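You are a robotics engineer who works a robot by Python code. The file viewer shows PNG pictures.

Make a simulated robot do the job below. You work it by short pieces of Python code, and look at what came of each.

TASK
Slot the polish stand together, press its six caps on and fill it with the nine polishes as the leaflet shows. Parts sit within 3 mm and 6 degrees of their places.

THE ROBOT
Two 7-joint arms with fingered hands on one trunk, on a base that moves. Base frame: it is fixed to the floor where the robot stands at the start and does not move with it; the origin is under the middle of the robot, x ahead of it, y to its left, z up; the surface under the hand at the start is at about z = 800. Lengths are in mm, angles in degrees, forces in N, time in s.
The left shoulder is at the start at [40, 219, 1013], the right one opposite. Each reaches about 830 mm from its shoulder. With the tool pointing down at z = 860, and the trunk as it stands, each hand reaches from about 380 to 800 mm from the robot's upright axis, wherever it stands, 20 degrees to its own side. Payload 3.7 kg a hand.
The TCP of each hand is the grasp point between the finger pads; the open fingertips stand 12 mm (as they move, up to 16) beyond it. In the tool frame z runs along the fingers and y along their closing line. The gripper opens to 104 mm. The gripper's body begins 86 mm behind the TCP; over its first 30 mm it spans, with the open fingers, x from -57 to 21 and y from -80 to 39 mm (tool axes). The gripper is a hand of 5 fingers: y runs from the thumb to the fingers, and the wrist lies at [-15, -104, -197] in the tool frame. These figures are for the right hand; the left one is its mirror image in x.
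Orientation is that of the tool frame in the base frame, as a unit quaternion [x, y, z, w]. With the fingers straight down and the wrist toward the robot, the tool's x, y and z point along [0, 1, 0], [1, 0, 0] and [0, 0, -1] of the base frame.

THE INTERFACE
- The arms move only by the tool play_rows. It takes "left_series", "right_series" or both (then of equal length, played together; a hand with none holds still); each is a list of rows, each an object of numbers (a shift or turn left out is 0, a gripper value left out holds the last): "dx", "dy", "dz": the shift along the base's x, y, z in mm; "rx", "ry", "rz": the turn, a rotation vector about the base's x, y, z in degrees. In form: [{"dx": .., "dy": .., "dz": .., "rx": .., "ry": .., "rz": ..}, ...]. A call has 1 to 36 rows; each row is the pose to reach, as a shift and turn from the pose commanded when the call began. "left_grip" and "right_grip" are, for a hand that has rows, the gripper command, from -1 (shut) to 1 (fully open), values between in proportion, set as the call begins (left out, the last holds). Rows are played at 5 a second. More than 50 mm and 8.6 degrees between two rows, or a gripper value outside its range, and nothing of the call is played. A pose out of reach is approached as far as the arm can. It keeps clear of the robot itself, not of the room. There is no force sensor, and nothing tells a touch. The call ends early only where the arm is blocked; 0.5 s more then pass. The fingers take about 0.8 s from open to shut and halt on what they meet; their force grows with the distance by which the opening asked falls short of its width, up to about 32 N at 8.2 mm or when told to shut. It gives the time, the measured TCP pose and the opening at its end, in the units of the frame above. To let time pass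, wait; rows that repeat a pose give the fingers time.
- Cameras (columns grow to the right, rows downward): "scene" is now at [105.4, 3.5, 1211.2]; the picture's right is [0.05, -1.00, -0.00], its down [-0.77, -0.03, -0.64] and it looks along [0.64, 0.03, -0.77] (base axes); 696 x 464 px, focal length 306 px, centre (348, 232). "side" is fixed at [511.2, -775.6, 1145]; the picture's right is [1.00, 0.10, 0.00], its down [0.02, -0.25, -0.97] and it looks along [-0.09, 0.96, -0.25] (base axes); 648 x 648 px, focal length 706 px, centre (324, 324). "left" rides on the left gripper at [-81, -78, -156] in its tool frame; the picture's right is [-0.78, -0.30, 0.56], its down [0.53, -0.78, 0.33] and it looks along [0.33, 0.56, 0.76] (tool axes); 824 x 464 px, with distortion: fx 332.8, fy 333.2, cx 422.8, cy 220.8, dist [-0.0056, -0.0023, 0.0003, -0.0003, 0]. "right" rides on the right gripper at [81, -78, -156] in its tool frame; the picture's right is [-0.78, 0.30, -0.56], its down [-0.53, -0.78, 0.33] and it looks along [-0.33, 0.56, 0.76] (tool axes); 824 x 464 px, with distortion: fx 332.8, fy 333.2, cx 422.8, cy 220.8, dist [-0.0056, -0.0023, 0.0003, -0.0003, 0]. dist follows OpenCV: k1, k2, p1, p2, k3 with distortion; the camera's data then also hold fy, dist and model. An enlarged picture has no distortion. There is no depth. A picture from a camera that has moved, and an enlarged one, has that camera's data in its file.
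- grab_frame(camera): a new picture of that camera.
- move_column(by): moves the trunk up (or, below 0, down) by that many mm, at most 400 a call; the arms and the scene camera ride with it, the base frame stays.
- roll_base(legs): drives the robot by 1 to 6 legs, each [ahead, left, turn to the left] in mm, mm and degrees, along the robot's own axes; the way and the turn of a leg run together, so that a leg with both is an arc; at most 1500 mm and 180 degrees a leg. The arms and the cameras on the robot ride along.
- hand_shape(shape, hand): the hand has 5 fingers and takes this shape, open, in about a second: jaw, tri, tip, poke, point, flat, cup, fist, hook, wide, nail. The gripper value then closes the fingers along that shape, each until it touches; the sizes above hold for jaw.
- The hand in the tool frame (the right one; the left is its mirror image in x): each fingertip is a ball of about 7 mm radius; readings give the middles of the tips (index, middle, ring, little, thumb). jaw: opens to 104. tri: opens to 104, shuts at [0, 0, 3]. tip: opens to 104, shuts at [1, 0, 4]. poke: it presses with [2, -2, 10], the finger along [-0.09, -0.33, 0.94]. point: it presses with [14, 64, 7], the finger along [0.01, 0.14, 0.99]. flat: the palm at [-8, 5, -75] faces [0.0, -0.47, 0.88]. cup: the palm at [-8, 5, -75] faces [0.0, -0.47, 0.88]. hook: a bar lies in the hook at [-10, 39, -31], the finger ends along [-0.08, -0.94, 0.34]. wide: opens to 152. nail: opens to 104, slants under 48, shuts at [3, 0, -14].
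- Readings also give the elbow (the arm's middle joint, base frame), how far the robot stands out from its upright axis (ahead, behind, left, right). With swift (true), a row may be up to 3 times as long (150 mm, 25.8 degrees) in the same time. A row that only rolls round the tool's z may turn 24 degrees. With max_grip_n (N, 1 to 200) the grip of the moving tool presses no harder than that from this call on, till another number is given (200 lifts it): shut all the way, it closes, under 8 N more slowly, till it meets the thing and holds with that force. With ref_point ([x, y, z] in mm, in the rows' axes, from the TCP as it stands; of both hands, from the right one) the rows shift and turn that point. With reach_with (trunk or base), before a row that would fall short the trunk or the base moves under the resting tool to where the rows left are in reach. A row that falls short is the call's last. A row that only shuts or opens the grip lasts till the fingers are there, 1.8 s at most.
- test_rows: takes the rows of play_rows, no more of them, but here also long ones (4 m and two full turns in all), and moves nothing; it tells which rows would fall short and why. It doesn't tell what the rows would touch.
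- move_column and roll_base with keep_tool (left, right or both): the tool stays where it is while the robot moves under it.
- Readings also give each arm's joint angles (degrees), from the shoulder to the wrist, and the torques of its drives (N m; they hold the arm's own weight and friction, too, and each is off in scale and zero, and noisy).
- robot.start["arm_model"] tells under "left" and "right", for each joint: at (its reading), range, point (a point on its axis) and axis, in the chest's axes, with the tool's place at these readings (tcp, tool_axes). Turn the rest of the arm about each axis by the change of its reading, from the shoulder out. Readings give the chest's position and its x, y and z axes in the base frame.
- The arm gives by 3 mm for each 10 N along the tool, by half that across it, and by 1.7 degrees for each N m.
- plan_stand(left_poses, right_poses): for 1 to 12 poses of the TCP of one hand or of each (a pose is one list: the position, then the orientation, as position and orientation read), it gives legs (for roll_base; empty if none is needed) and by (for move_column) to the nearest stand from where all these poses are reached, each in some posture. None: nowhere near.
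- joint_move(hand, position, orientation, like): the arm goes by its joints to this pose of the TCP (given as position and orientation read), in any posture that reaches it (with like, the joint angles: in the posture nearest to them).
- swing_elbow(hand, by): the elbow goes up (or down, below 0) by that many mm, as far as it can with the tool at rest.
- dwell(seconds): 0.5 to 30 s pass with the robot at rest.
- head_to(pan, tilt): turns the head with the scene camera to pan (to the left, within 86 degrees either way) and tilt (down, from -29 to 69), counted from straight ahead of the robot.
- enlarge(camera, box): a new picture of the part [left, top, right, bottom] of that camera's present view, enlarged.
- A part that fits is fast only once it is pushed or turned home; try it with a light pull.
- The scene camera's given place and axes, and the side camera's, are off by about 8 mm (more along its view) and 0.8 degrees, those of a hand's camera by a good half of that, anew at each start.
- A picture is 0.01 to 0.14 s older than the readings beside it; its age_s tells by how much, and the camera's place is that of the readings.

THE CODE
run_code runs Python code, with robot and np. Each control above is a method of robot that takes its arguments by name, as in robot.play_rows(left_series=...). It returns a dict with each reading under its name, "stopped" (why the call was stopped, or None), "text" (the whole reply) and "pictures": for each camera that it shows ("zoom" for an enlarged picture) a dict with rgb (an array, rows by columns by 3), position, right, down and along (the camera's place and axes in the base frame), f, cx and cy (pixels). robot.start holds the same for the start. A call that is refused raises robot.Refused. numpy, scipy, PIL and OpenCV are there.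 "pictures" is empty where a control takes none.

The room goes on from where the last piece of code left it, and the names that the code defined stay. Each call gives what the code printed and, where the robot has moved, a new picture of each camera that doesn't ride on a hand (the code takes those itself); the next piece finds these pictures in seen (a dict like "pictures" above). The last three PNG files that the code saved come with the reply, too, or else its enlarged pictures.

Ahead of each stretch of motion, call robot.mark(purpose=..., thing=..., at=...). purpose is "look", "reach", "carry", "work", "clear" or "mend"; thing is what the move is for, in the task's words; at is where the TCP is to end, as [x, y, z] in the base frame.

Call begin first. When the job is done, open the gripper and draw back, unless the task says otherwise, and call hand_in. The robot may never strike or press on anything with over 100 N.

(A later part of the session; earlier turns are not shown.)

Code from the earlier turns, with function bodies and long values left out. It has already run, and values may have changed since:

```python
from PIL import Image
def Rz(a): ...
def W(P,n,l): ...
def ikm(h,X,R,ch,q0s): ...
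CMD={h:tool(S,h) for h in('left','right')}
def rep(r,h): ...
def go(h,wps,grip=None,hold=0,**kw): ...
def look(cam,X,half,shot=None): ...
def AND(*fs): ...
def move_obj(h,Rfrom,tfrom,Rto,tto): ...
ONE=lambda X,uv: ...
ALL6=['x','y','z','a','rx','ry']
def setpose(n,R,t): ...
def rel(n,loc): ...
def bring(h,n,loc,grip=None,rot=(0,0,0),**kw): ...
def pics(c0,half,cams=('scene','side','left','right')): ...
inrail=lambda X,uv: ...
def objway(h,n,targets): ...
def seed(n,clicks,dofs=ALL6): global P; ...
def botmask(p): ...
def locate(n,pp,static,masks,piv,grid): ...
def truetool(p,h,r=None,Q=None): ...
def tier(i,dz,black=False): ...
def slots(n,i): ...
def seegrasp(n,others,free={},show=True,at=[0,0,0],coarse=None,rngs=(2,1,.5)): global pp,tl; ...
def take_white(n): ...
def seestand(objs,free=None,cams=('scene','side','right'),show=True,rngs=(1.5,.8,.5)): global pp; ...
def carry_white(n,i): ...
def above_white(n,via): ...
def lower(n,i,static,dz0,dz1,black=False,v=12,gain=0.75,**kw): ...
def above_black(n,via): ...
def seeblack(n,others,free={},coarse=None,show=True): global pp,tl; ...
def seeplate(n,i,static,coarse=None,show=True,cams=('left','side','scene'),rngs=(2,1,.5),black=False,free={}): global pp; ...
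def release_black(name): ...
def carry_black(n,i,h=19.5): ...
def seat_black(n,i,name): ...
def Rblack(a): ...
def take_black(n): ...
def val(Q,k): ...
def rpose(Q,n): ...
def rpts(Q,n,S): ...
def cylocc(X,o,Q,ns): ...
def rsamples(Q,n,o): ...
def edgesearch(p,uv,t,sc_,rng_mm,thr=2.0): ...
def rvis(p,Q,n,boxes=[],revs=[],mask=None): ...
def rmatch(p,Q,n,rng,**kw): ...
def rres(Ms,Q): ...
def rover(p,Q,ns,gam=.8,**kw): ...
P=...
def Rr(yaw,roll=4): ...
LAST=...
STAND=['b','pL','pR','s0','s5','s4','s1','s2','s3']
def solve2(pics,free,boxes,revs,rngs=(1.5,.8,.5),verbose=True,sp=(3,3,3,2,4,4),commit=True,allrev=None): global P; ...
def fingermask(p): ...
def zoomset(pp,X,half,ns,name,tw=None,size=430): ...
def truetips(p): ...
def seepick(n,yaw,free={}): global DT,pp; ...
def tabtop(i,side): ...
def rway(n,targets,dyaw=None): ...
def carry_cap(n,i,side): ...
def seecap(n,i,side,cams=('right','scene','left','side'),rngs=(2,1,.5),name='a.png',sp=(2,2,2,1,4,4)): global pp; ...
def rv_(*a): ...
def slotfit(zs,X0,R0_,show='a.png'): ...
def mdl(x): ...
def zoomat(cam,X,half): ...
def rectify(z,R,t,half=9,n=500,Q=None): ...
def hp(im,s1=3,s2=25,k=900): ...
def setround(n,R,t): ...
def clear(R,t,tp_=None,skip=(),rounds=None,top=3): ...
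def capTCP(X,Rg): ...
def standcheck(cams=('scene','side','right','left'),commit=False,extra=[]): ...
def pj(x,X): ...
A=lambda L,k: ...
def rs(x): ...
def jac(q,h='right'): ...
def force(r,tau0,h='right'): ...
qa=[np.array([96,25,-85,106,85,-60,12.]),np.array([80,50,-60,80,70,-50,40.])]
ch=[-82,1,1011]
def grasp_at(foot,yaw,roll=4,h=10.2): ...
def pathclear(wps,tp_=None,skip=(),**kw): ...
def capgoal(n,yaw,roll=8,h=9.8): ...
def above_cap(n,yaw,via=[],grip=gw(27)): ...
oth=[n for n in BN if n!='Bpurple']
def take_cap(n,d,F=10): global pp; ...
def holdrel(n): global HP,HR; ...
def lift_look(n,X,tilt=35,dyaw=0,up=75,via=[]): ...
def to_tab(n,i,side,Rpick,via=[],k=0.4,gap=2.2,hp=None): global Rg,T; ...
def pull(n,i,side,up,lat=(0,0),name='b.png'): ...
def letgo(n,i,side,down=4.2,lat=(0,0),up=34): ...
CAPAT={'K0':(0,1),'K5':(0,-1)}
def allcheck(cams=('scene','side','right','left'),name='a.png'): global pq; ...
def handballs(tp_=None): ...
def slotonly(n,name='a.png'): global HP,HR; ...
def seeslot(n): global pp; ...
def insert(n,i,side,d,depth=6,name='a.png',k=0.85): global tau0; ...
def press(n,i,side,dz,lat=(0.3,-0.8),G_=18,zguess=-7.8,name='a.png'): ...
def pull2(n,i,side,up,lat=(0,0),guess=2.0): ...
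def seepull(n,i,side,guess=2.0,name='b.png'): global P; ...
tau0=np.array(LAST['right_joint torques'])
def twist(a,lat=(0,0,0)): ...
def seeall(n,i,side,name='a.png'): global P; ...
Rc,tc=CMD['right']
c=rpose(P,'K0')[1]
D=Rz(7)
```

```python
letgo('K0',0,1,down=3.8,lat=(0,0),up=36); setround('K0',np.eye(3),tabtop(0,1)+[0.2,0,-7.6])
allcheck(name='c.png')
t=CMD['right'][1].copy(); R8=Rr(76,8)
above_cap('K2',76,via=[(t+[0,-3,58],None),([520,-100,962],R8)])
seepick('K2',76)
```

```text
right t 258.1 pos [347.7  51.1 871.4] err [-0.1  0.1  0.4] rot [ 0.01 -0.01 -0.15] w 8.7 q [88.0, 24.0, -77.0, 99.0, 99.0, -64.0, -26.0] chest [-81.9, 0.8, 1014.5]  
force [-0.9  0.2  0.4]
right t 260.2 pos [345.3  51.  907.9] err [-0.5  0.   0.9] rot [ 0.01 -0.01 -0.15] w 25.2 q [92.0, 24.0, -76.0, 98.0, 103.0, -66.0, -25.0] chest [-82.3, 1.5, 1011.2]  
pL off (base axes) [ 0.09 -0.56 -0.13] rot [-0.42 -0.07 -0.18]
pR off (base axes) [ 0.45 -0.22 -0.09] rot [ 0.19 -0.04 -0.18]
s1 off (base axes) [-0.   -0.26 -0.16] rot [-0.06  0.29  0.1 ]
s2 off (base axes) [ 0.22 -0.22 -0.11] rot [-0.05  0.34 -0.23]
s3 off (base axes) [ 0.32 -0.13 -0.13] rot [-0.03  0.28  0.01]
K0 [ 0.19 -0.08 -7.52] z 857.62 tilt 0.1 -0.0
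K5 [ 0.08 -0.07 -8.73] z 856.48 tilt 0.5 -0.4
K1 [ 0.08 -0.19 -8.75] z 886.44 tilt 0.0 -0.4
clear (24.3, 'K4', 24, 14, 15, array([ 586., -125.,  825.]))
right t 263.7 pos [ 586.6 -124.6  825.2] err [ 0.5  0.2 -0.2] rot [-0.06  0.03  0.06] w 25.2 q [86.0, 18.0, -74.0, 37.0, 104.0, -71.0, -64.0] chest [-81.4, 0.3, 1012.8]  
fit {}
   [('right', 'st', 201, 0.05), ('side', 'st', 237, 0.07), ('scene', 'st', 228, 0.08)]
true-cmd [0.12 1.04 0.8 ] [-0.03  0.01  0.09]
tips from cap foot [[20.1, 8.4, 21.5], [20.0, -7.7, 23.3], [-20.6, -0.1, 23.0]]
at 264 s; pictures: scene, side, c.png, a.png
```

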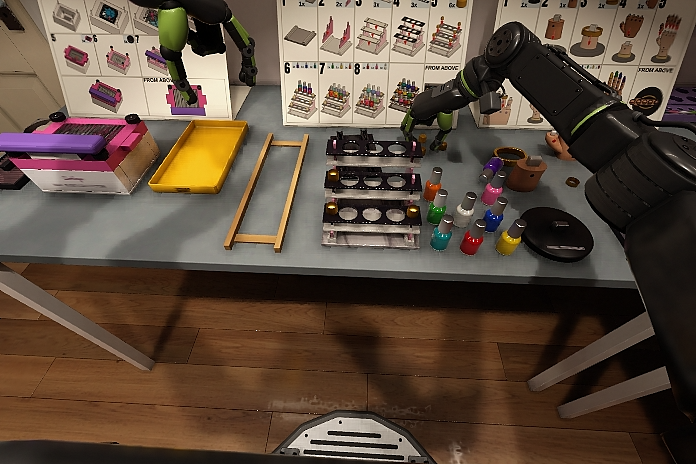

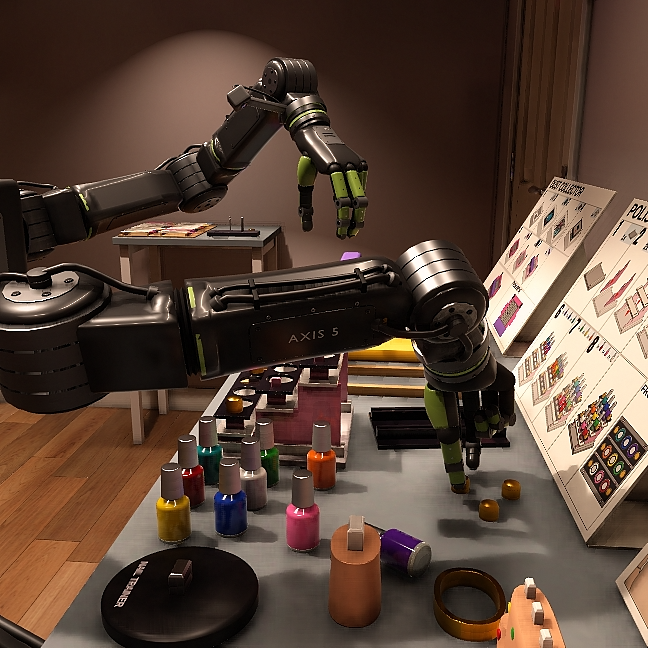

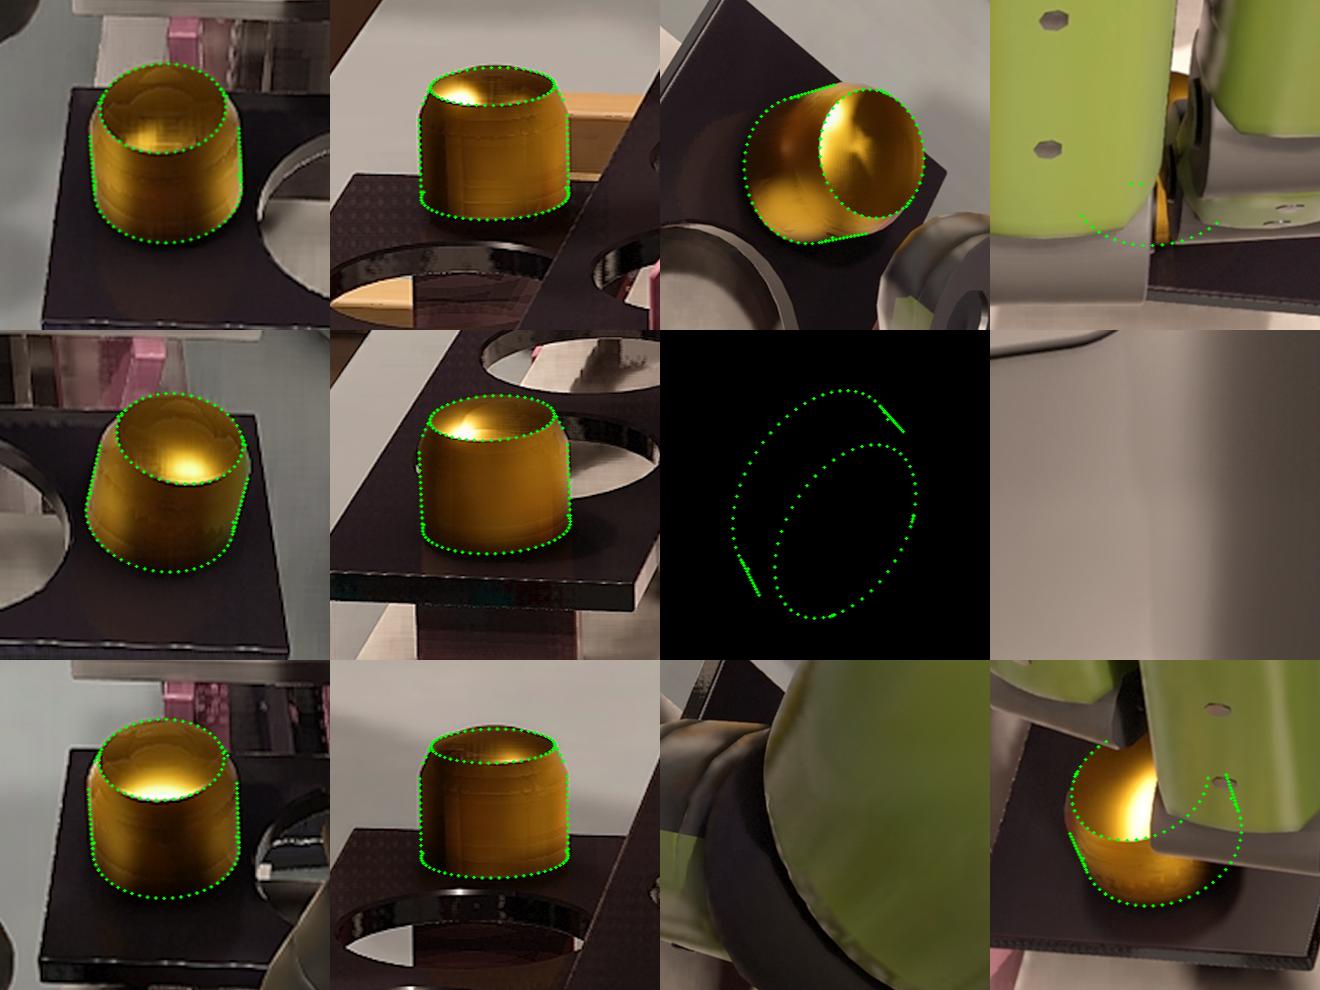

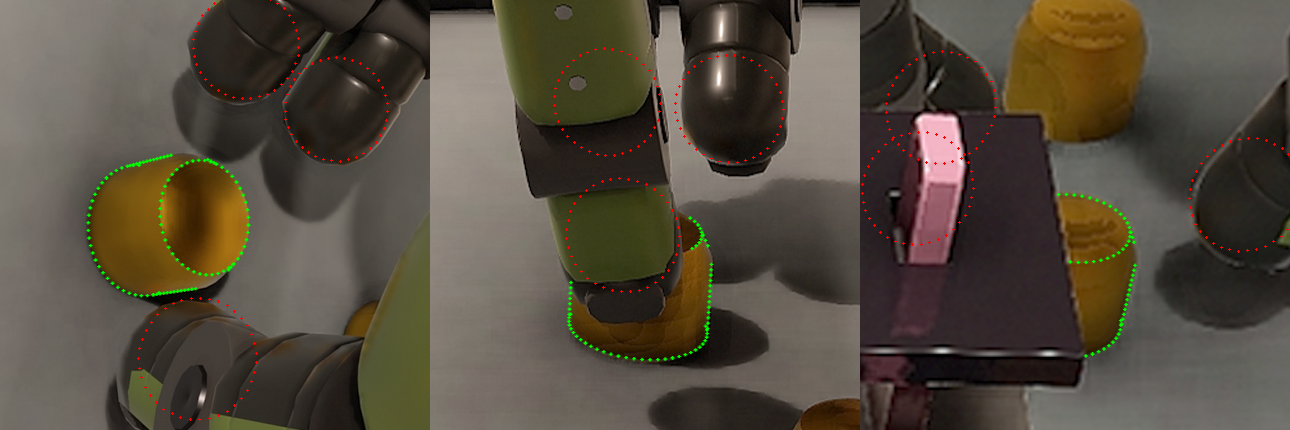

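```python
take_cap('K2',np.array([0.1,0.2,-12.4]))
Image.open('b.png').save('c.png')
lift_look('K2',np.array([440,-130,975.]),tilt=33,up=115)
yaw=seeslot('K2')
```

```text
right t 264.8 pos [ 587.3 -124.7  813.2] err [ 1.1 -0.1  0.2] rot [-0.07 -0.08  0.06] w 25.2 q [85.0, 18.0, -74.0, 37.0, 104.0, -70.0, -64.0] chest [-81.4, 0.2, 1012.8]  
right t 266.6 pos [ 587.5 -124.7  812.7] err [ 1.3 -0.1 -0.3] rot [0.06 0.02 0.07] w 11.4 q [85.0, 18.0, -74.0, 37.0, 104.0, -70.0, -64.0] chest [-81.5, 0.3, 1012.8]  
[[9.1, 13.3, 4.1], [-9.3, 12.0, 4.5], [-25.6, -6.3, -63.9], [-35.7, -7.5, -67.6], [0.4, -11.9, 2.7]]
fit {'K2x': (587.32, 0.16), 'K2y': (-123.13, 0.23), 'K2z': (800.17, 0.17), 'K2rx': (-1.03, 1.01), 'K2ry': (0.27, 0.77)}
   [('right', 'K2', 65, 0.06), ('right', 'st', 88, 0.04), ('side', 'K2', 37, 0.06), ('side', 'st', 171, 0.06), ('scene', 'K2', 30, 0.1), ('scene', 'st', 346, 0.09)]
true-cmd [ 1.13  1.41 -0.28] [0.1  0.02 0.13]
tips from cap foot [[13.3, 8.4, 7.2], [12.0, -9.9, 9.4], [-11.9, -0.0, 9.8]]
ik 26.1 clear (23.9, 'K3', 12, 0, 10, array([ 586., -125.,  821.]))
right t 269.1 pos [ 439.9 -130.3  977. ] err [-0.1 -0.3  2. ] rot [ 0.16  0.08 -0.02] w 11.1 q [109.0, 25.0, -85.0, 80.0, 94.0, -96.0, -27.0] chest [-81.7, 1.5, 1013.8]  
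fit {'K2x': (440.23, 0.14), 'K2y': (-135.67, 0.2), 'K2z': (963.78, 0.13), 'K2rx': (-33.78, 0.82), 'K2ry': (-0.26, 0.81)}
   [('right', 'st', 179, 0.08), ('side', 'st', 489, 0.09), ('scene', 'st', 64, 0.07), ('right', 'K2', 56, 0.06), ('side', 'K2', 90, 0.14), ('scene', 'K2', 61, 0.05)]
slot [ -1.25  -0.45 -14.49  -0.04   0.13] res 0.019 hand yaw to place 90.5 tool z [ 0.12  0.03 -0.99] HP [ 1.8  1.4 12.4]
at 269 s; pictures: scene, side, c.png, b.png, a.png
```

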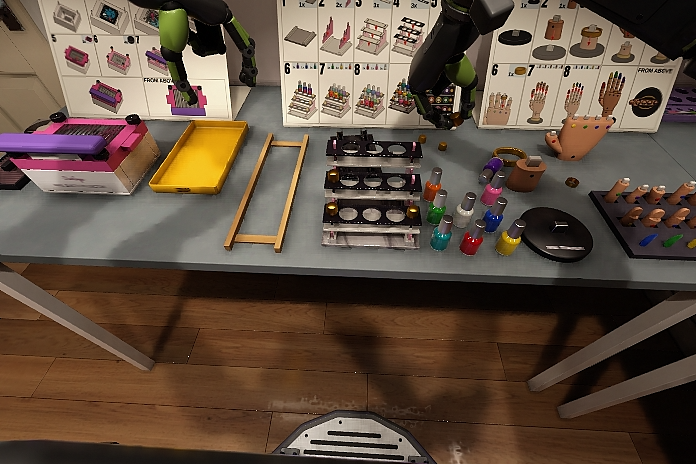

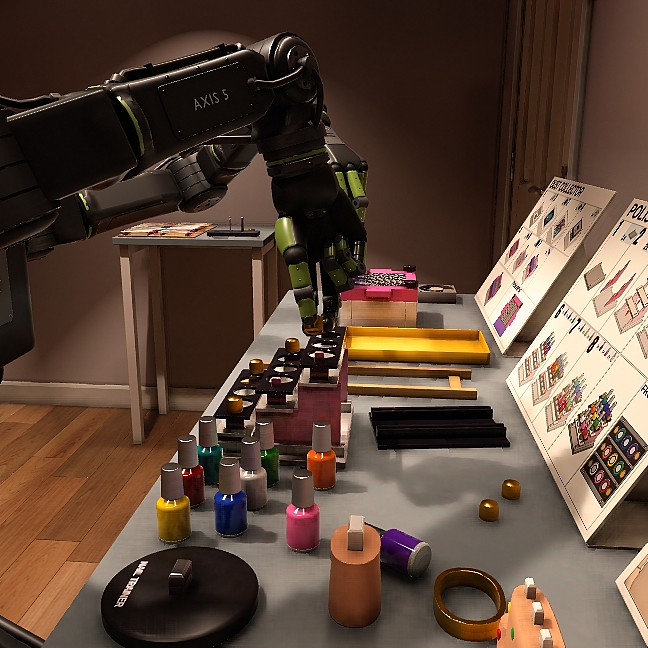

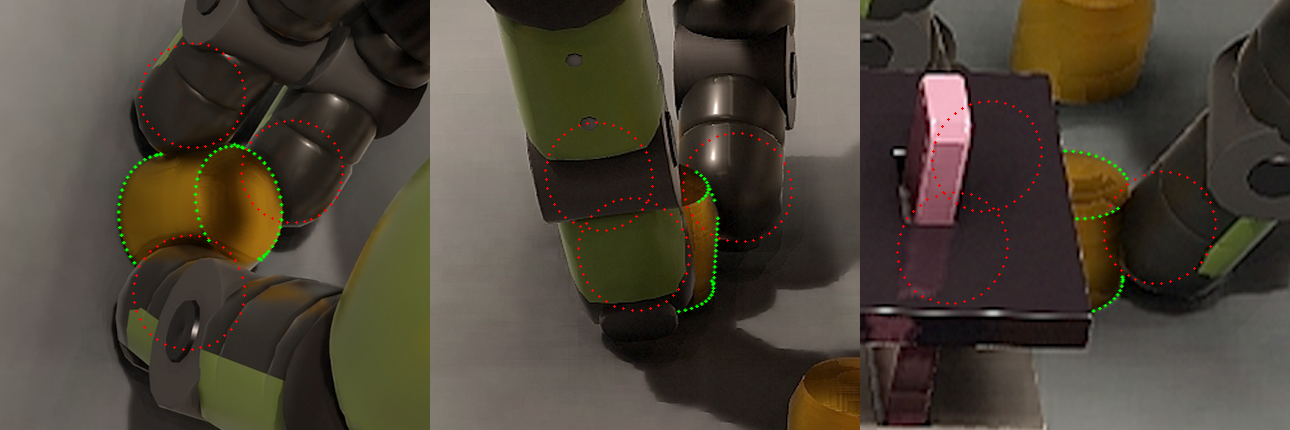

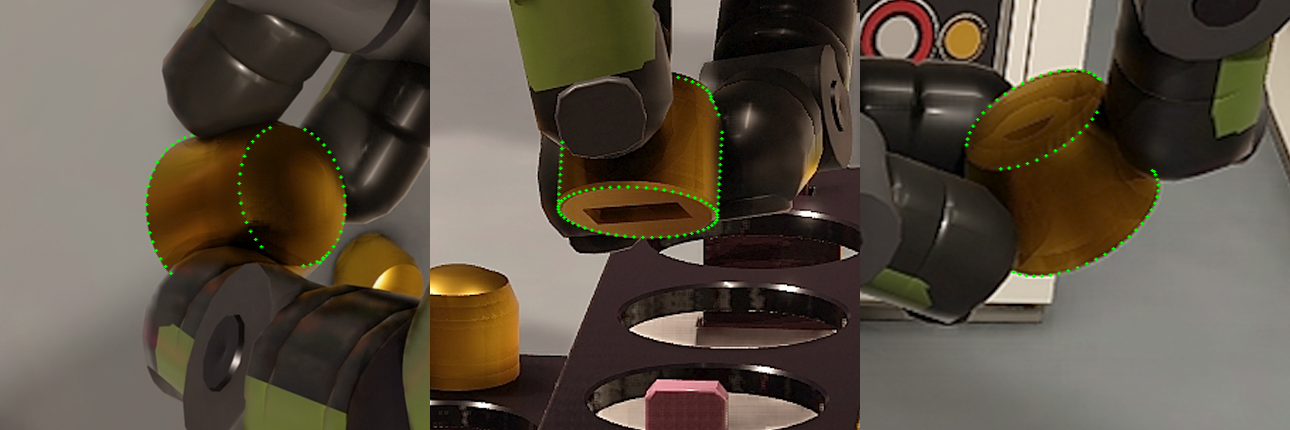

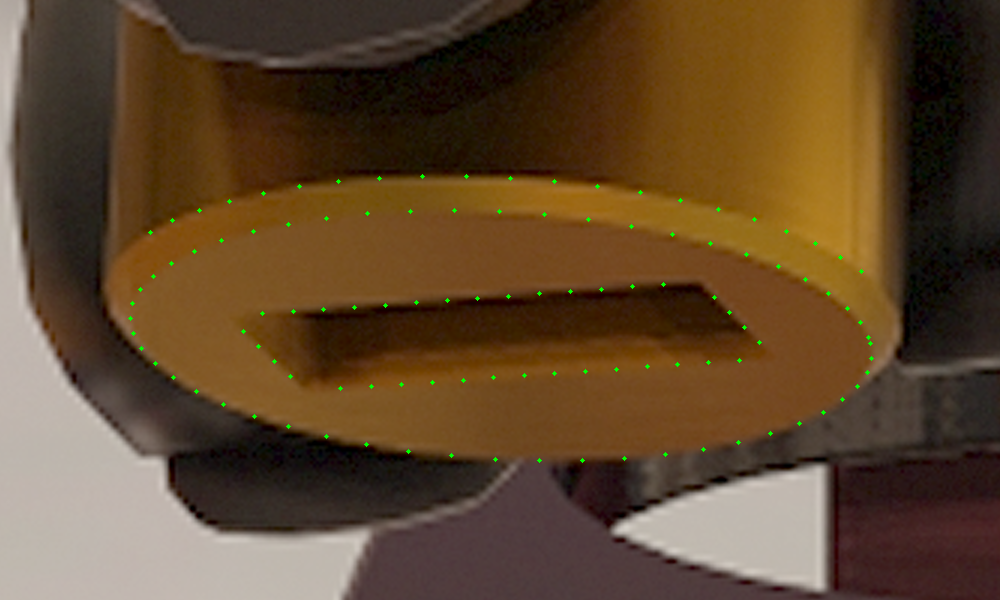

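```python
d=to_tab('K2',1,-1,Rr(76,8),via=[([398,-92,962],None)],hp=np.array([1.9,1.3,12.9]),gap=2.6)
```

```text
clear (7.0, 'pR', 0, 9, 10, array([394., -77., 911.])) seated [(1.5, 's2', 0), (2.5, 'pR', 0), (8.4, 's4', 12)]
right t 271.6 pos [394.1 -76.3 910.3] err [ 0.3  1.1 -0.6] rot [ 0.16  0.19 -0.02] w 11.3 q [91.0, 40.0, -74.0, 96.0, 108.0, -72.0, -36.0] chest [-81.4, 0.8, 1012.3]  
fit {'K2x': (393.43, 0.16), 'K2y': (-76.08, 0.18), 'K2z': (898.35, 0.16), 'K2rx': (-0.35, 0.83), 'K2ry': (-2.25, 0.74)}
   [('right', 'st', 309, 0.12), ('scene', 'st', 562, 0.15), ('side', 'st', 503, 0.11), ('right', 'K2', 67, 0.04), ('scene', 'K2', 70, 0.05), ('side', 'K2', 41, 0.23)]
cap foot from tab top [-0.15 -0.15  3.11] tilt -0.4 -2.2
at 272 s; pictures: scene, side, a.png
```

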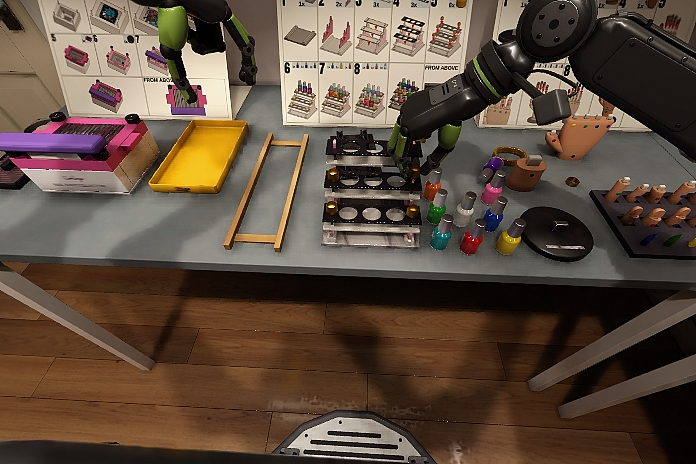

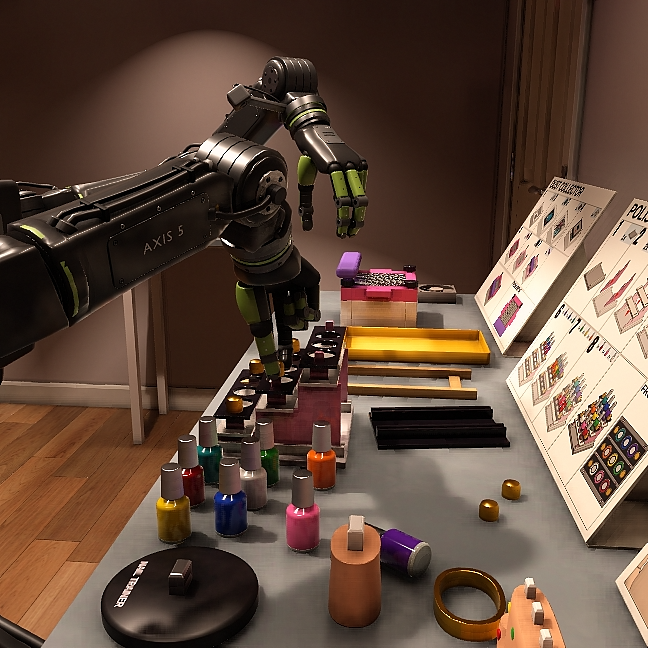

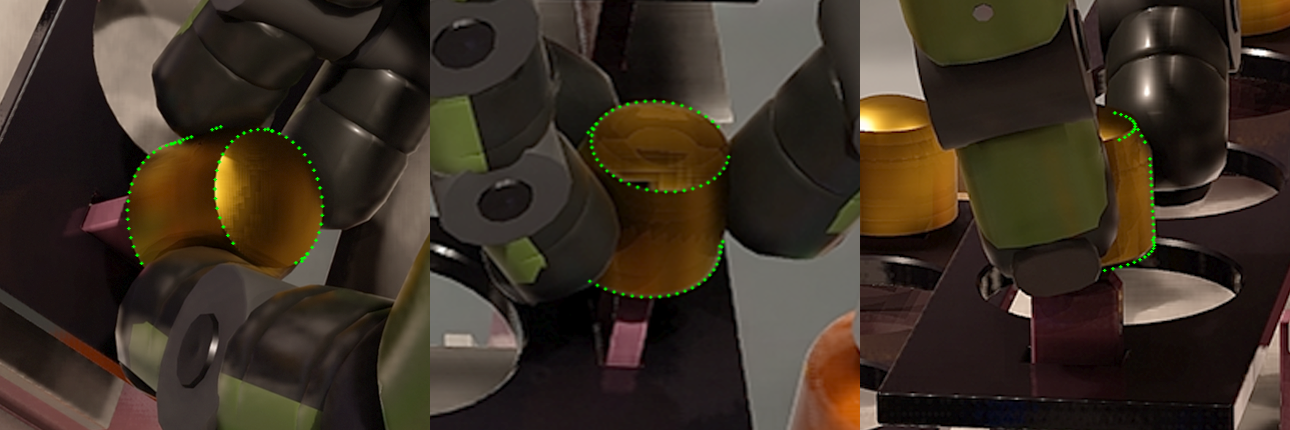

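```python
d=insert('K2',1,-1,d,depth=6.5,name='b.png',k=0.6)
if d[2]<-4.5:
    t=CMD['right'][1].copy(); T=tabtop(1,-1); robot.mark(purpose='work',thing='press gold cap home',at=(t+[0,0,-3]).tolist())
    go('right',[(t+[0.1,-0.2,-4.5],None)],v=3,grip=-1,max_grip_n=18); F=force(LAST,tau0)[0]; print('force',F.round(1),LAST['right_fingertips'])
    setround('K2',np.eye(3),T+[0,0,-8.1]); d=seecap('K2',1,-1,cams=('right','scene','side'),rngs=(2.5,1.5,1,.5))
```

```text
correction [0.26 0.48]
right t 273.3 pos [393.8 -77.8 900.1] err [-0.6 -0.8 -1.1] rot [-0.16  0.23 -0.24] w 11.9 q [90.0, 39.0, -74.0, 95.0, 108.0, -72.0, -37.0] chest [-81.2, 0.8, 1012.0]  
force [-0.8 -0.1 -0.4]
fit {'K2x': (393.89, 0.16), 'K2y': (-76.08, 0.21), 'K2z': (887.7, 0.12), 'K2rx': (-0.89, 0.96), 'K2ry': (-0.04, 0.71)}
   [('right', 'st', 276, 0.09), ('scene', 'st', 541, 0.17), ('side', 'st', 465, 0.1), ('right', 'K2', 62, 0.02), ('scene', 'K2', 55, 0.08), ('side', 'K2', 44, 0.06)]
cap foot from tab top [ 0.32 -0.16 -7.53] tilt -0.9 -0.0
right t 275.4 pos [394.3 -77.2 899.6] err [-0.2 -0.   2.9] rot [-0.05  0.11 -0.12] w 11.1 q [90.0, 40.0, -74.0, 95.0, 108.0, -72.0, -37.0] chest [-81.7, 0.8, 1012.0]  
force [-0.1  0.  -6. ] [[8.0, 11.3, 4.3], [-8.5, 11.6, 3.2], [-24.7, -3.8, -65.8], [-37.1, -5.7, -71.2], [0.0, -11.4, 2.5]]
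fit {'K2x': (393.98, 0.15), 'K2y': (-76.09, 0.22), 'K2z': (887.37, 0.14), 'K2rx': (-0.92, 1.13), 'K2ry': (-0.85, 0.7)}
   [('right', 'st', 274, 0.08), ('scene', 'st', 541, 0.17), ('side', 'st', 462, 0.11), ('right', 'K2', 51, 0.04), ('scene', 'K2', 49, 0.06), ('side', 'K2', 46, 0.14)]
cap foot from tab top [ 0.41 -0.16 -7.87] tilt -0.9 -0.8
at 275 s; pictures: scene, side, b.png, a.png
```

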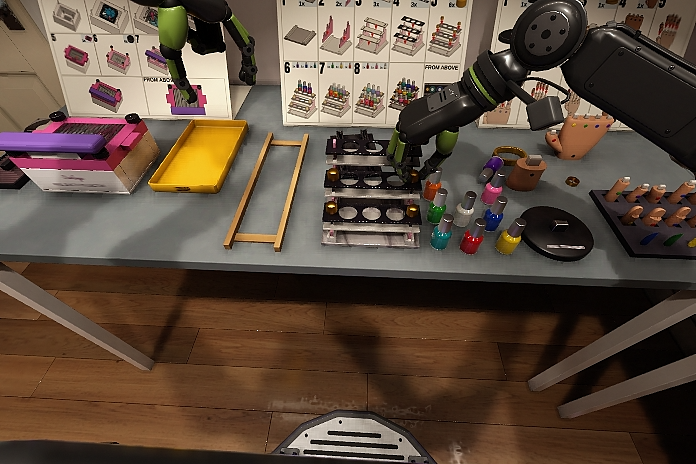

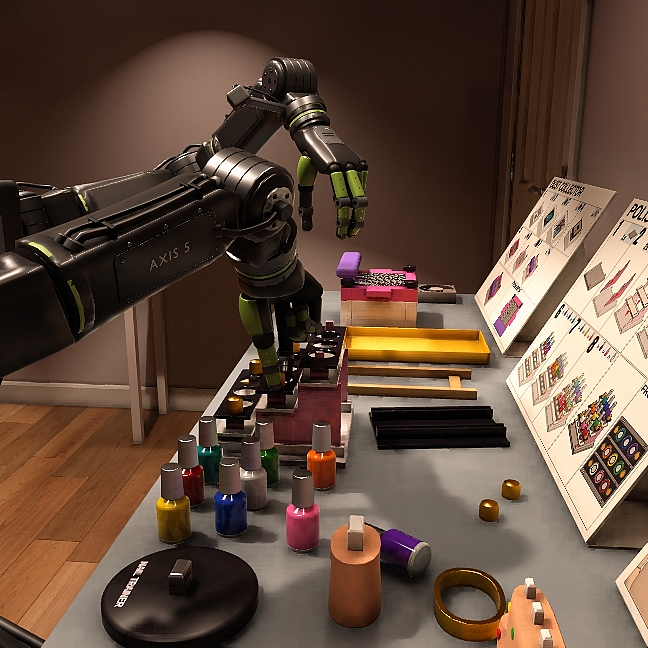

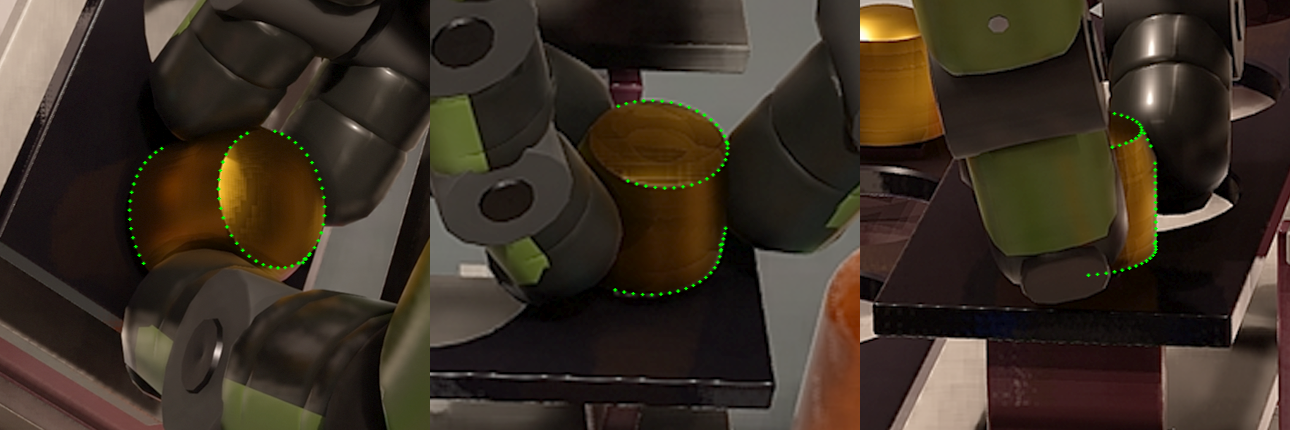

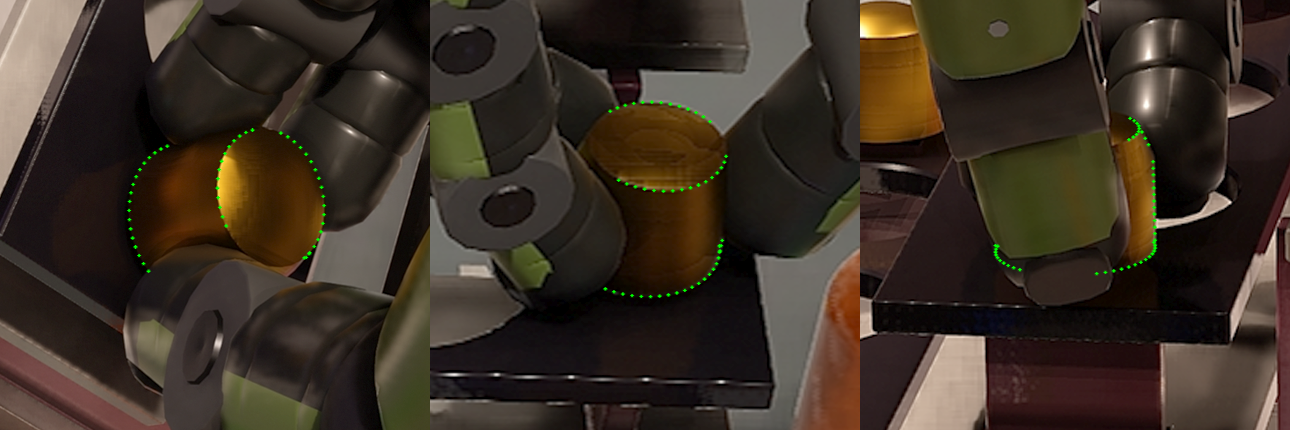

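```python
t=CMD['right'][1].copy()
go('right',[(t+[0.1,-0.4,-4.0],None)],v=3); F=force(LAST,tau0)[0]; print('force',F.round(1),LAST['right_fingertips'])
setround('K2',np.eye(3),T+[0,0,-8.2]); d=seecap('K2',1,-1,cams=('right','scene','side'),rngs=(2.5,1.5,1,.5))
```

```text
right t 277.3 pos [394.4 -76.7 898.4] err [-0.2  0.9  5.7] rot [ 0.06  0.   -0.11] w 10.4 q [89.0, 40.0, -74.0, 95.0, 108.0, -71.0, -37.0] chest [-83.4, -0.2, 1010.6]  
force [  0.6   0.6 -10.9] [[7.9, 11.6, 2.5], [-9.0, 11.7, 2.9], [-24.7, -3.8, -65.8], [-37.1, -5.7, -71.2], [0.0, -11.4, 2.5]]
fit {'K2x': (393.89, 0.16), 'K2y': (-75.77, 0.26), 'K2z': (886.32, 0.16), 'K2rx': (-0.83, 1.24), 'K2ry': (-0.87, 0.74)}
   [('right', 'st', 274, 0.1), ('scene', 'st', 532, 0.16), ('side', 'st', 450, 0.17), ('right', 'K2', 52, 0.04), ('scene', 'K2', 48, 0.11), ('side', 'K2', 41, 0.17)]
cap foot from tab top [ 0.31  0.15 -8.92] tilt -0.8 -0.9
at 277 s; pictures: scene, side, a.png
```

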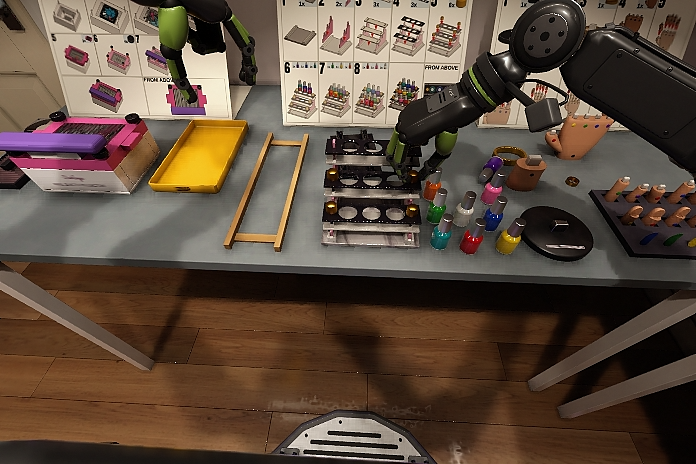

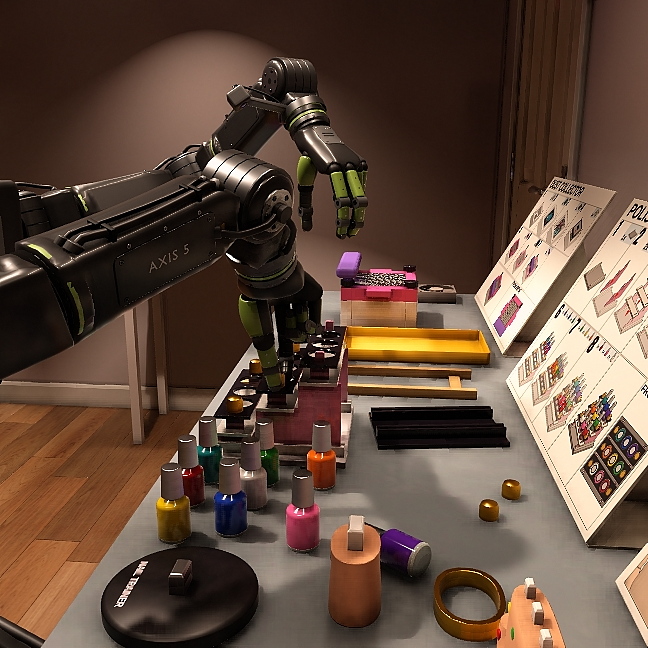

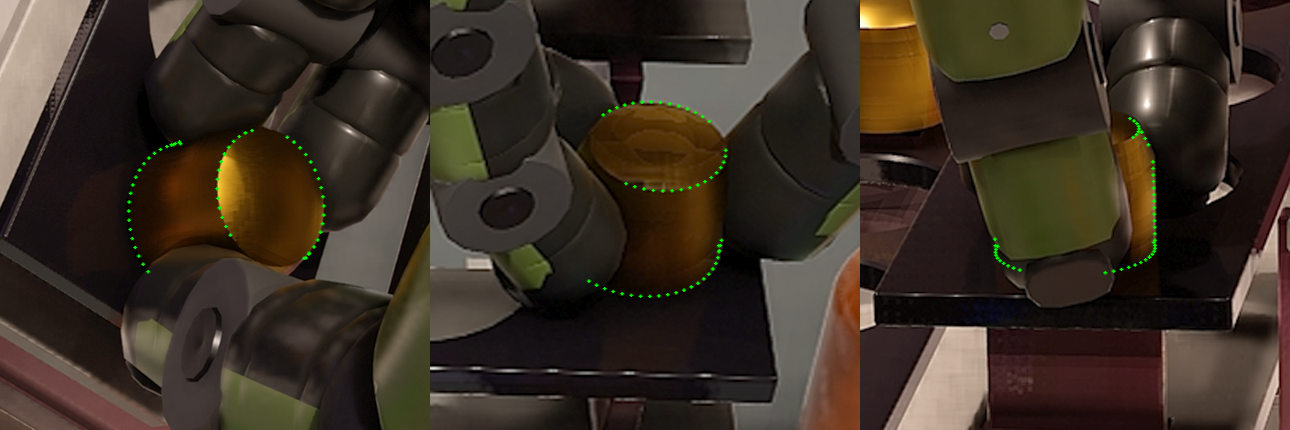

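```python
pull2('K2',1,-1,10.3,lat=(-0.1,0.8))
```

```text
right t 278.8 pos [394.2 -77.6 902.1] err [-0.3 -0.8 -0.9] rot [-0.17  0.23 -0.12] w 10.0 q [90.0, 39.0, -73.0, 95.0, 108.0, -72.0, -37.0] chest [-81.7, -0.2, 1009.5]  
force [-0.5  0.4  0.4]
cap moved [0.08 0.01 3.1 ] tilt -0.8 -0.7 | tab [0.23 0.4  2.94] | plates [np.float64(2.87), np.float64(0.81), np.float64(2.84)]
at 279 s; pictures: scene, side, b.png
```

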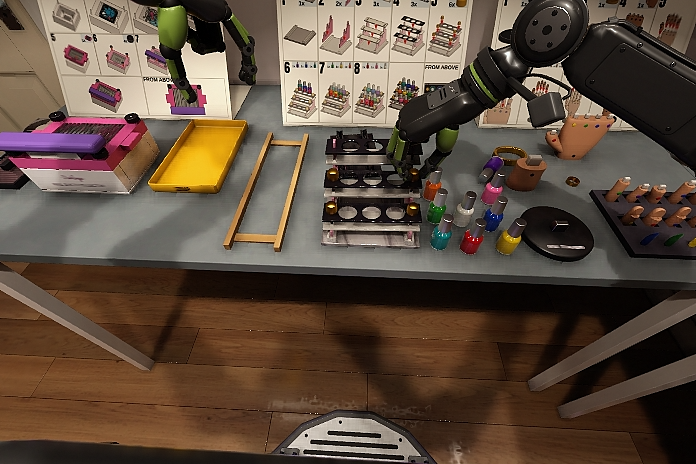

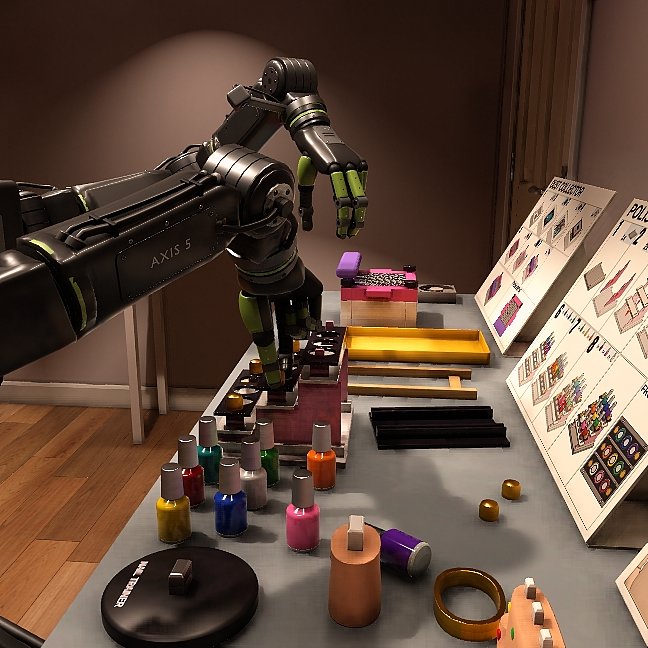

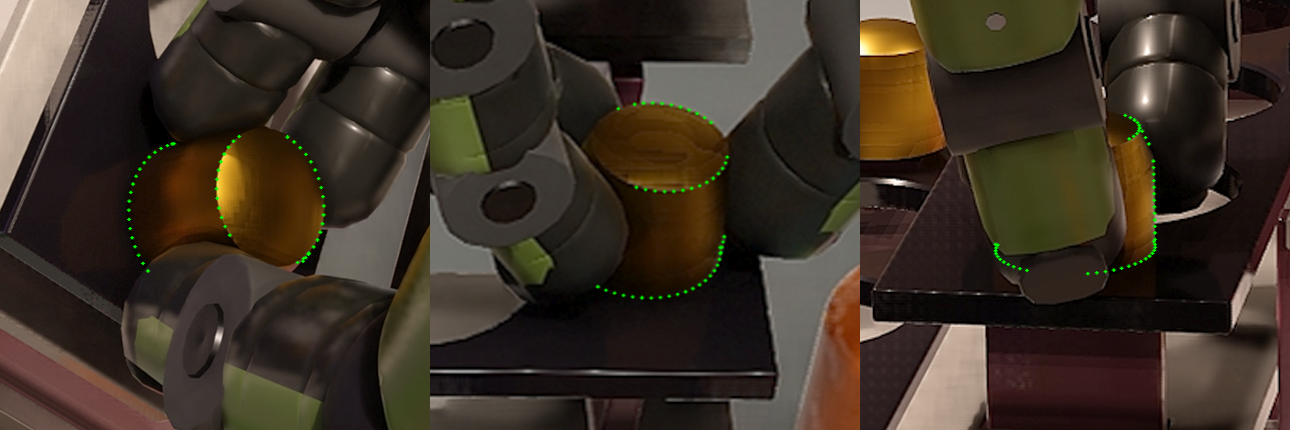

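```python
CAPAT['K2']=(1,-1)
letgo('K2',1,-1,down=4.6,lat=(0,0),up=40)
allcheck(name='c.png')
t=CMD['right'][1].copy(); R8=Rr(58,6)
def capgoal(n,yaw,roll=6,h=10.2): return grasp_at([P[n+'x'],P[n+'y'],800],yaw,roll,h)
g,R=capgoal('K4',58); print(ikm('right',g,R,ch,qa)[0],ikm('right',g+[0,0,100],R,ch,qa)[0])
above_cap('K4',58,via=[(t+[2,-12,25],None),([540,-150,950],R8)])
seepick('K4',58)
```

```text
right t 280.1 pos [393.7 -76.3 900. ] err [-0.8  0.5  1.6] rot [-0.27  0.   -0.25] w 10.0 q [89.0, 39.0, -73.0, 95.0, 108.0, -72.0, -37.0] chest [-82.0, -0.2, 1009.5]  
force [-0.4  0.4 -2.7]
right t 282.2 pos [392.8 -77.6 938.4] err [ 0.3 -0.8 -0. ] rot [-0.17  0.11 -0.13] w 26.6 q [93.0, 38.0, -71.0, 93.0, 110.0, -76.0, -35.0] chest [-81.9, -0.2, 1009.5]  
pL off (base axes) [-0.15 -0.25 -0.09] rot [-0.28 -0.02 -0.13]
pR off (base axes) [ 0.66 -0.23 -0.08] rot [-0.06 -0.09 -0.16]
s1 off (base axes) [-0.13 -0.04 -0.11] rot [0.02 0.05 0.24]
s2 off (base axes) [ 0.2   0.16 -0.13] rot [-0.01  0.14 -0.01]
s3 off (base axes) [ 0.32 -0.   -0.05] rot [-0.01  0.08  0.17]
K0 [ 0.14  0.02 -7.61] z 857.61 tilt 0.0 -0.0
K5 [-0.06 -0.04 -8.73] z 856.45 tilt 0.4 -0.1
K1 [-0.08 -0.05 -8.79] z 886.45 tilt -0.1 -0.1
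K2 [-0.01 -0.   -8.77] z 886.48 tilt 0.4 -0.1
33.786867147616405 26.43131302588575
clear (18.9, 'K3', 1, 11, 12, array([ 608., -174.,  826.]))
right t 285.0 pos [ 605.5 -174.9  826. ] err [-2.4 -0.5  0.2] rot [ 0.06  0.02 -0.08] w 26.6 q [87.0, 22.0, -76.0, 38.0, 101.0, -65.0, -48.0] chest [-80.6, -0.5, 1012.1]  
fit {}
   [('right', 'st', 149, 0.05), ('side', 'st', 130, 0.07), ('scene', 'st', 212, 0.07)]
true-cmd [-1.74 -0.69  0.38] [ 0.06 -0.01 -0.1 ]
tips from cap foot [[17.6, 10.0, 20.3], [18.0, -8.6, 23.8], [-23.2, 1.7, 23.1]]
at 285 s; pictures: scene, side, c.png, a.png
```

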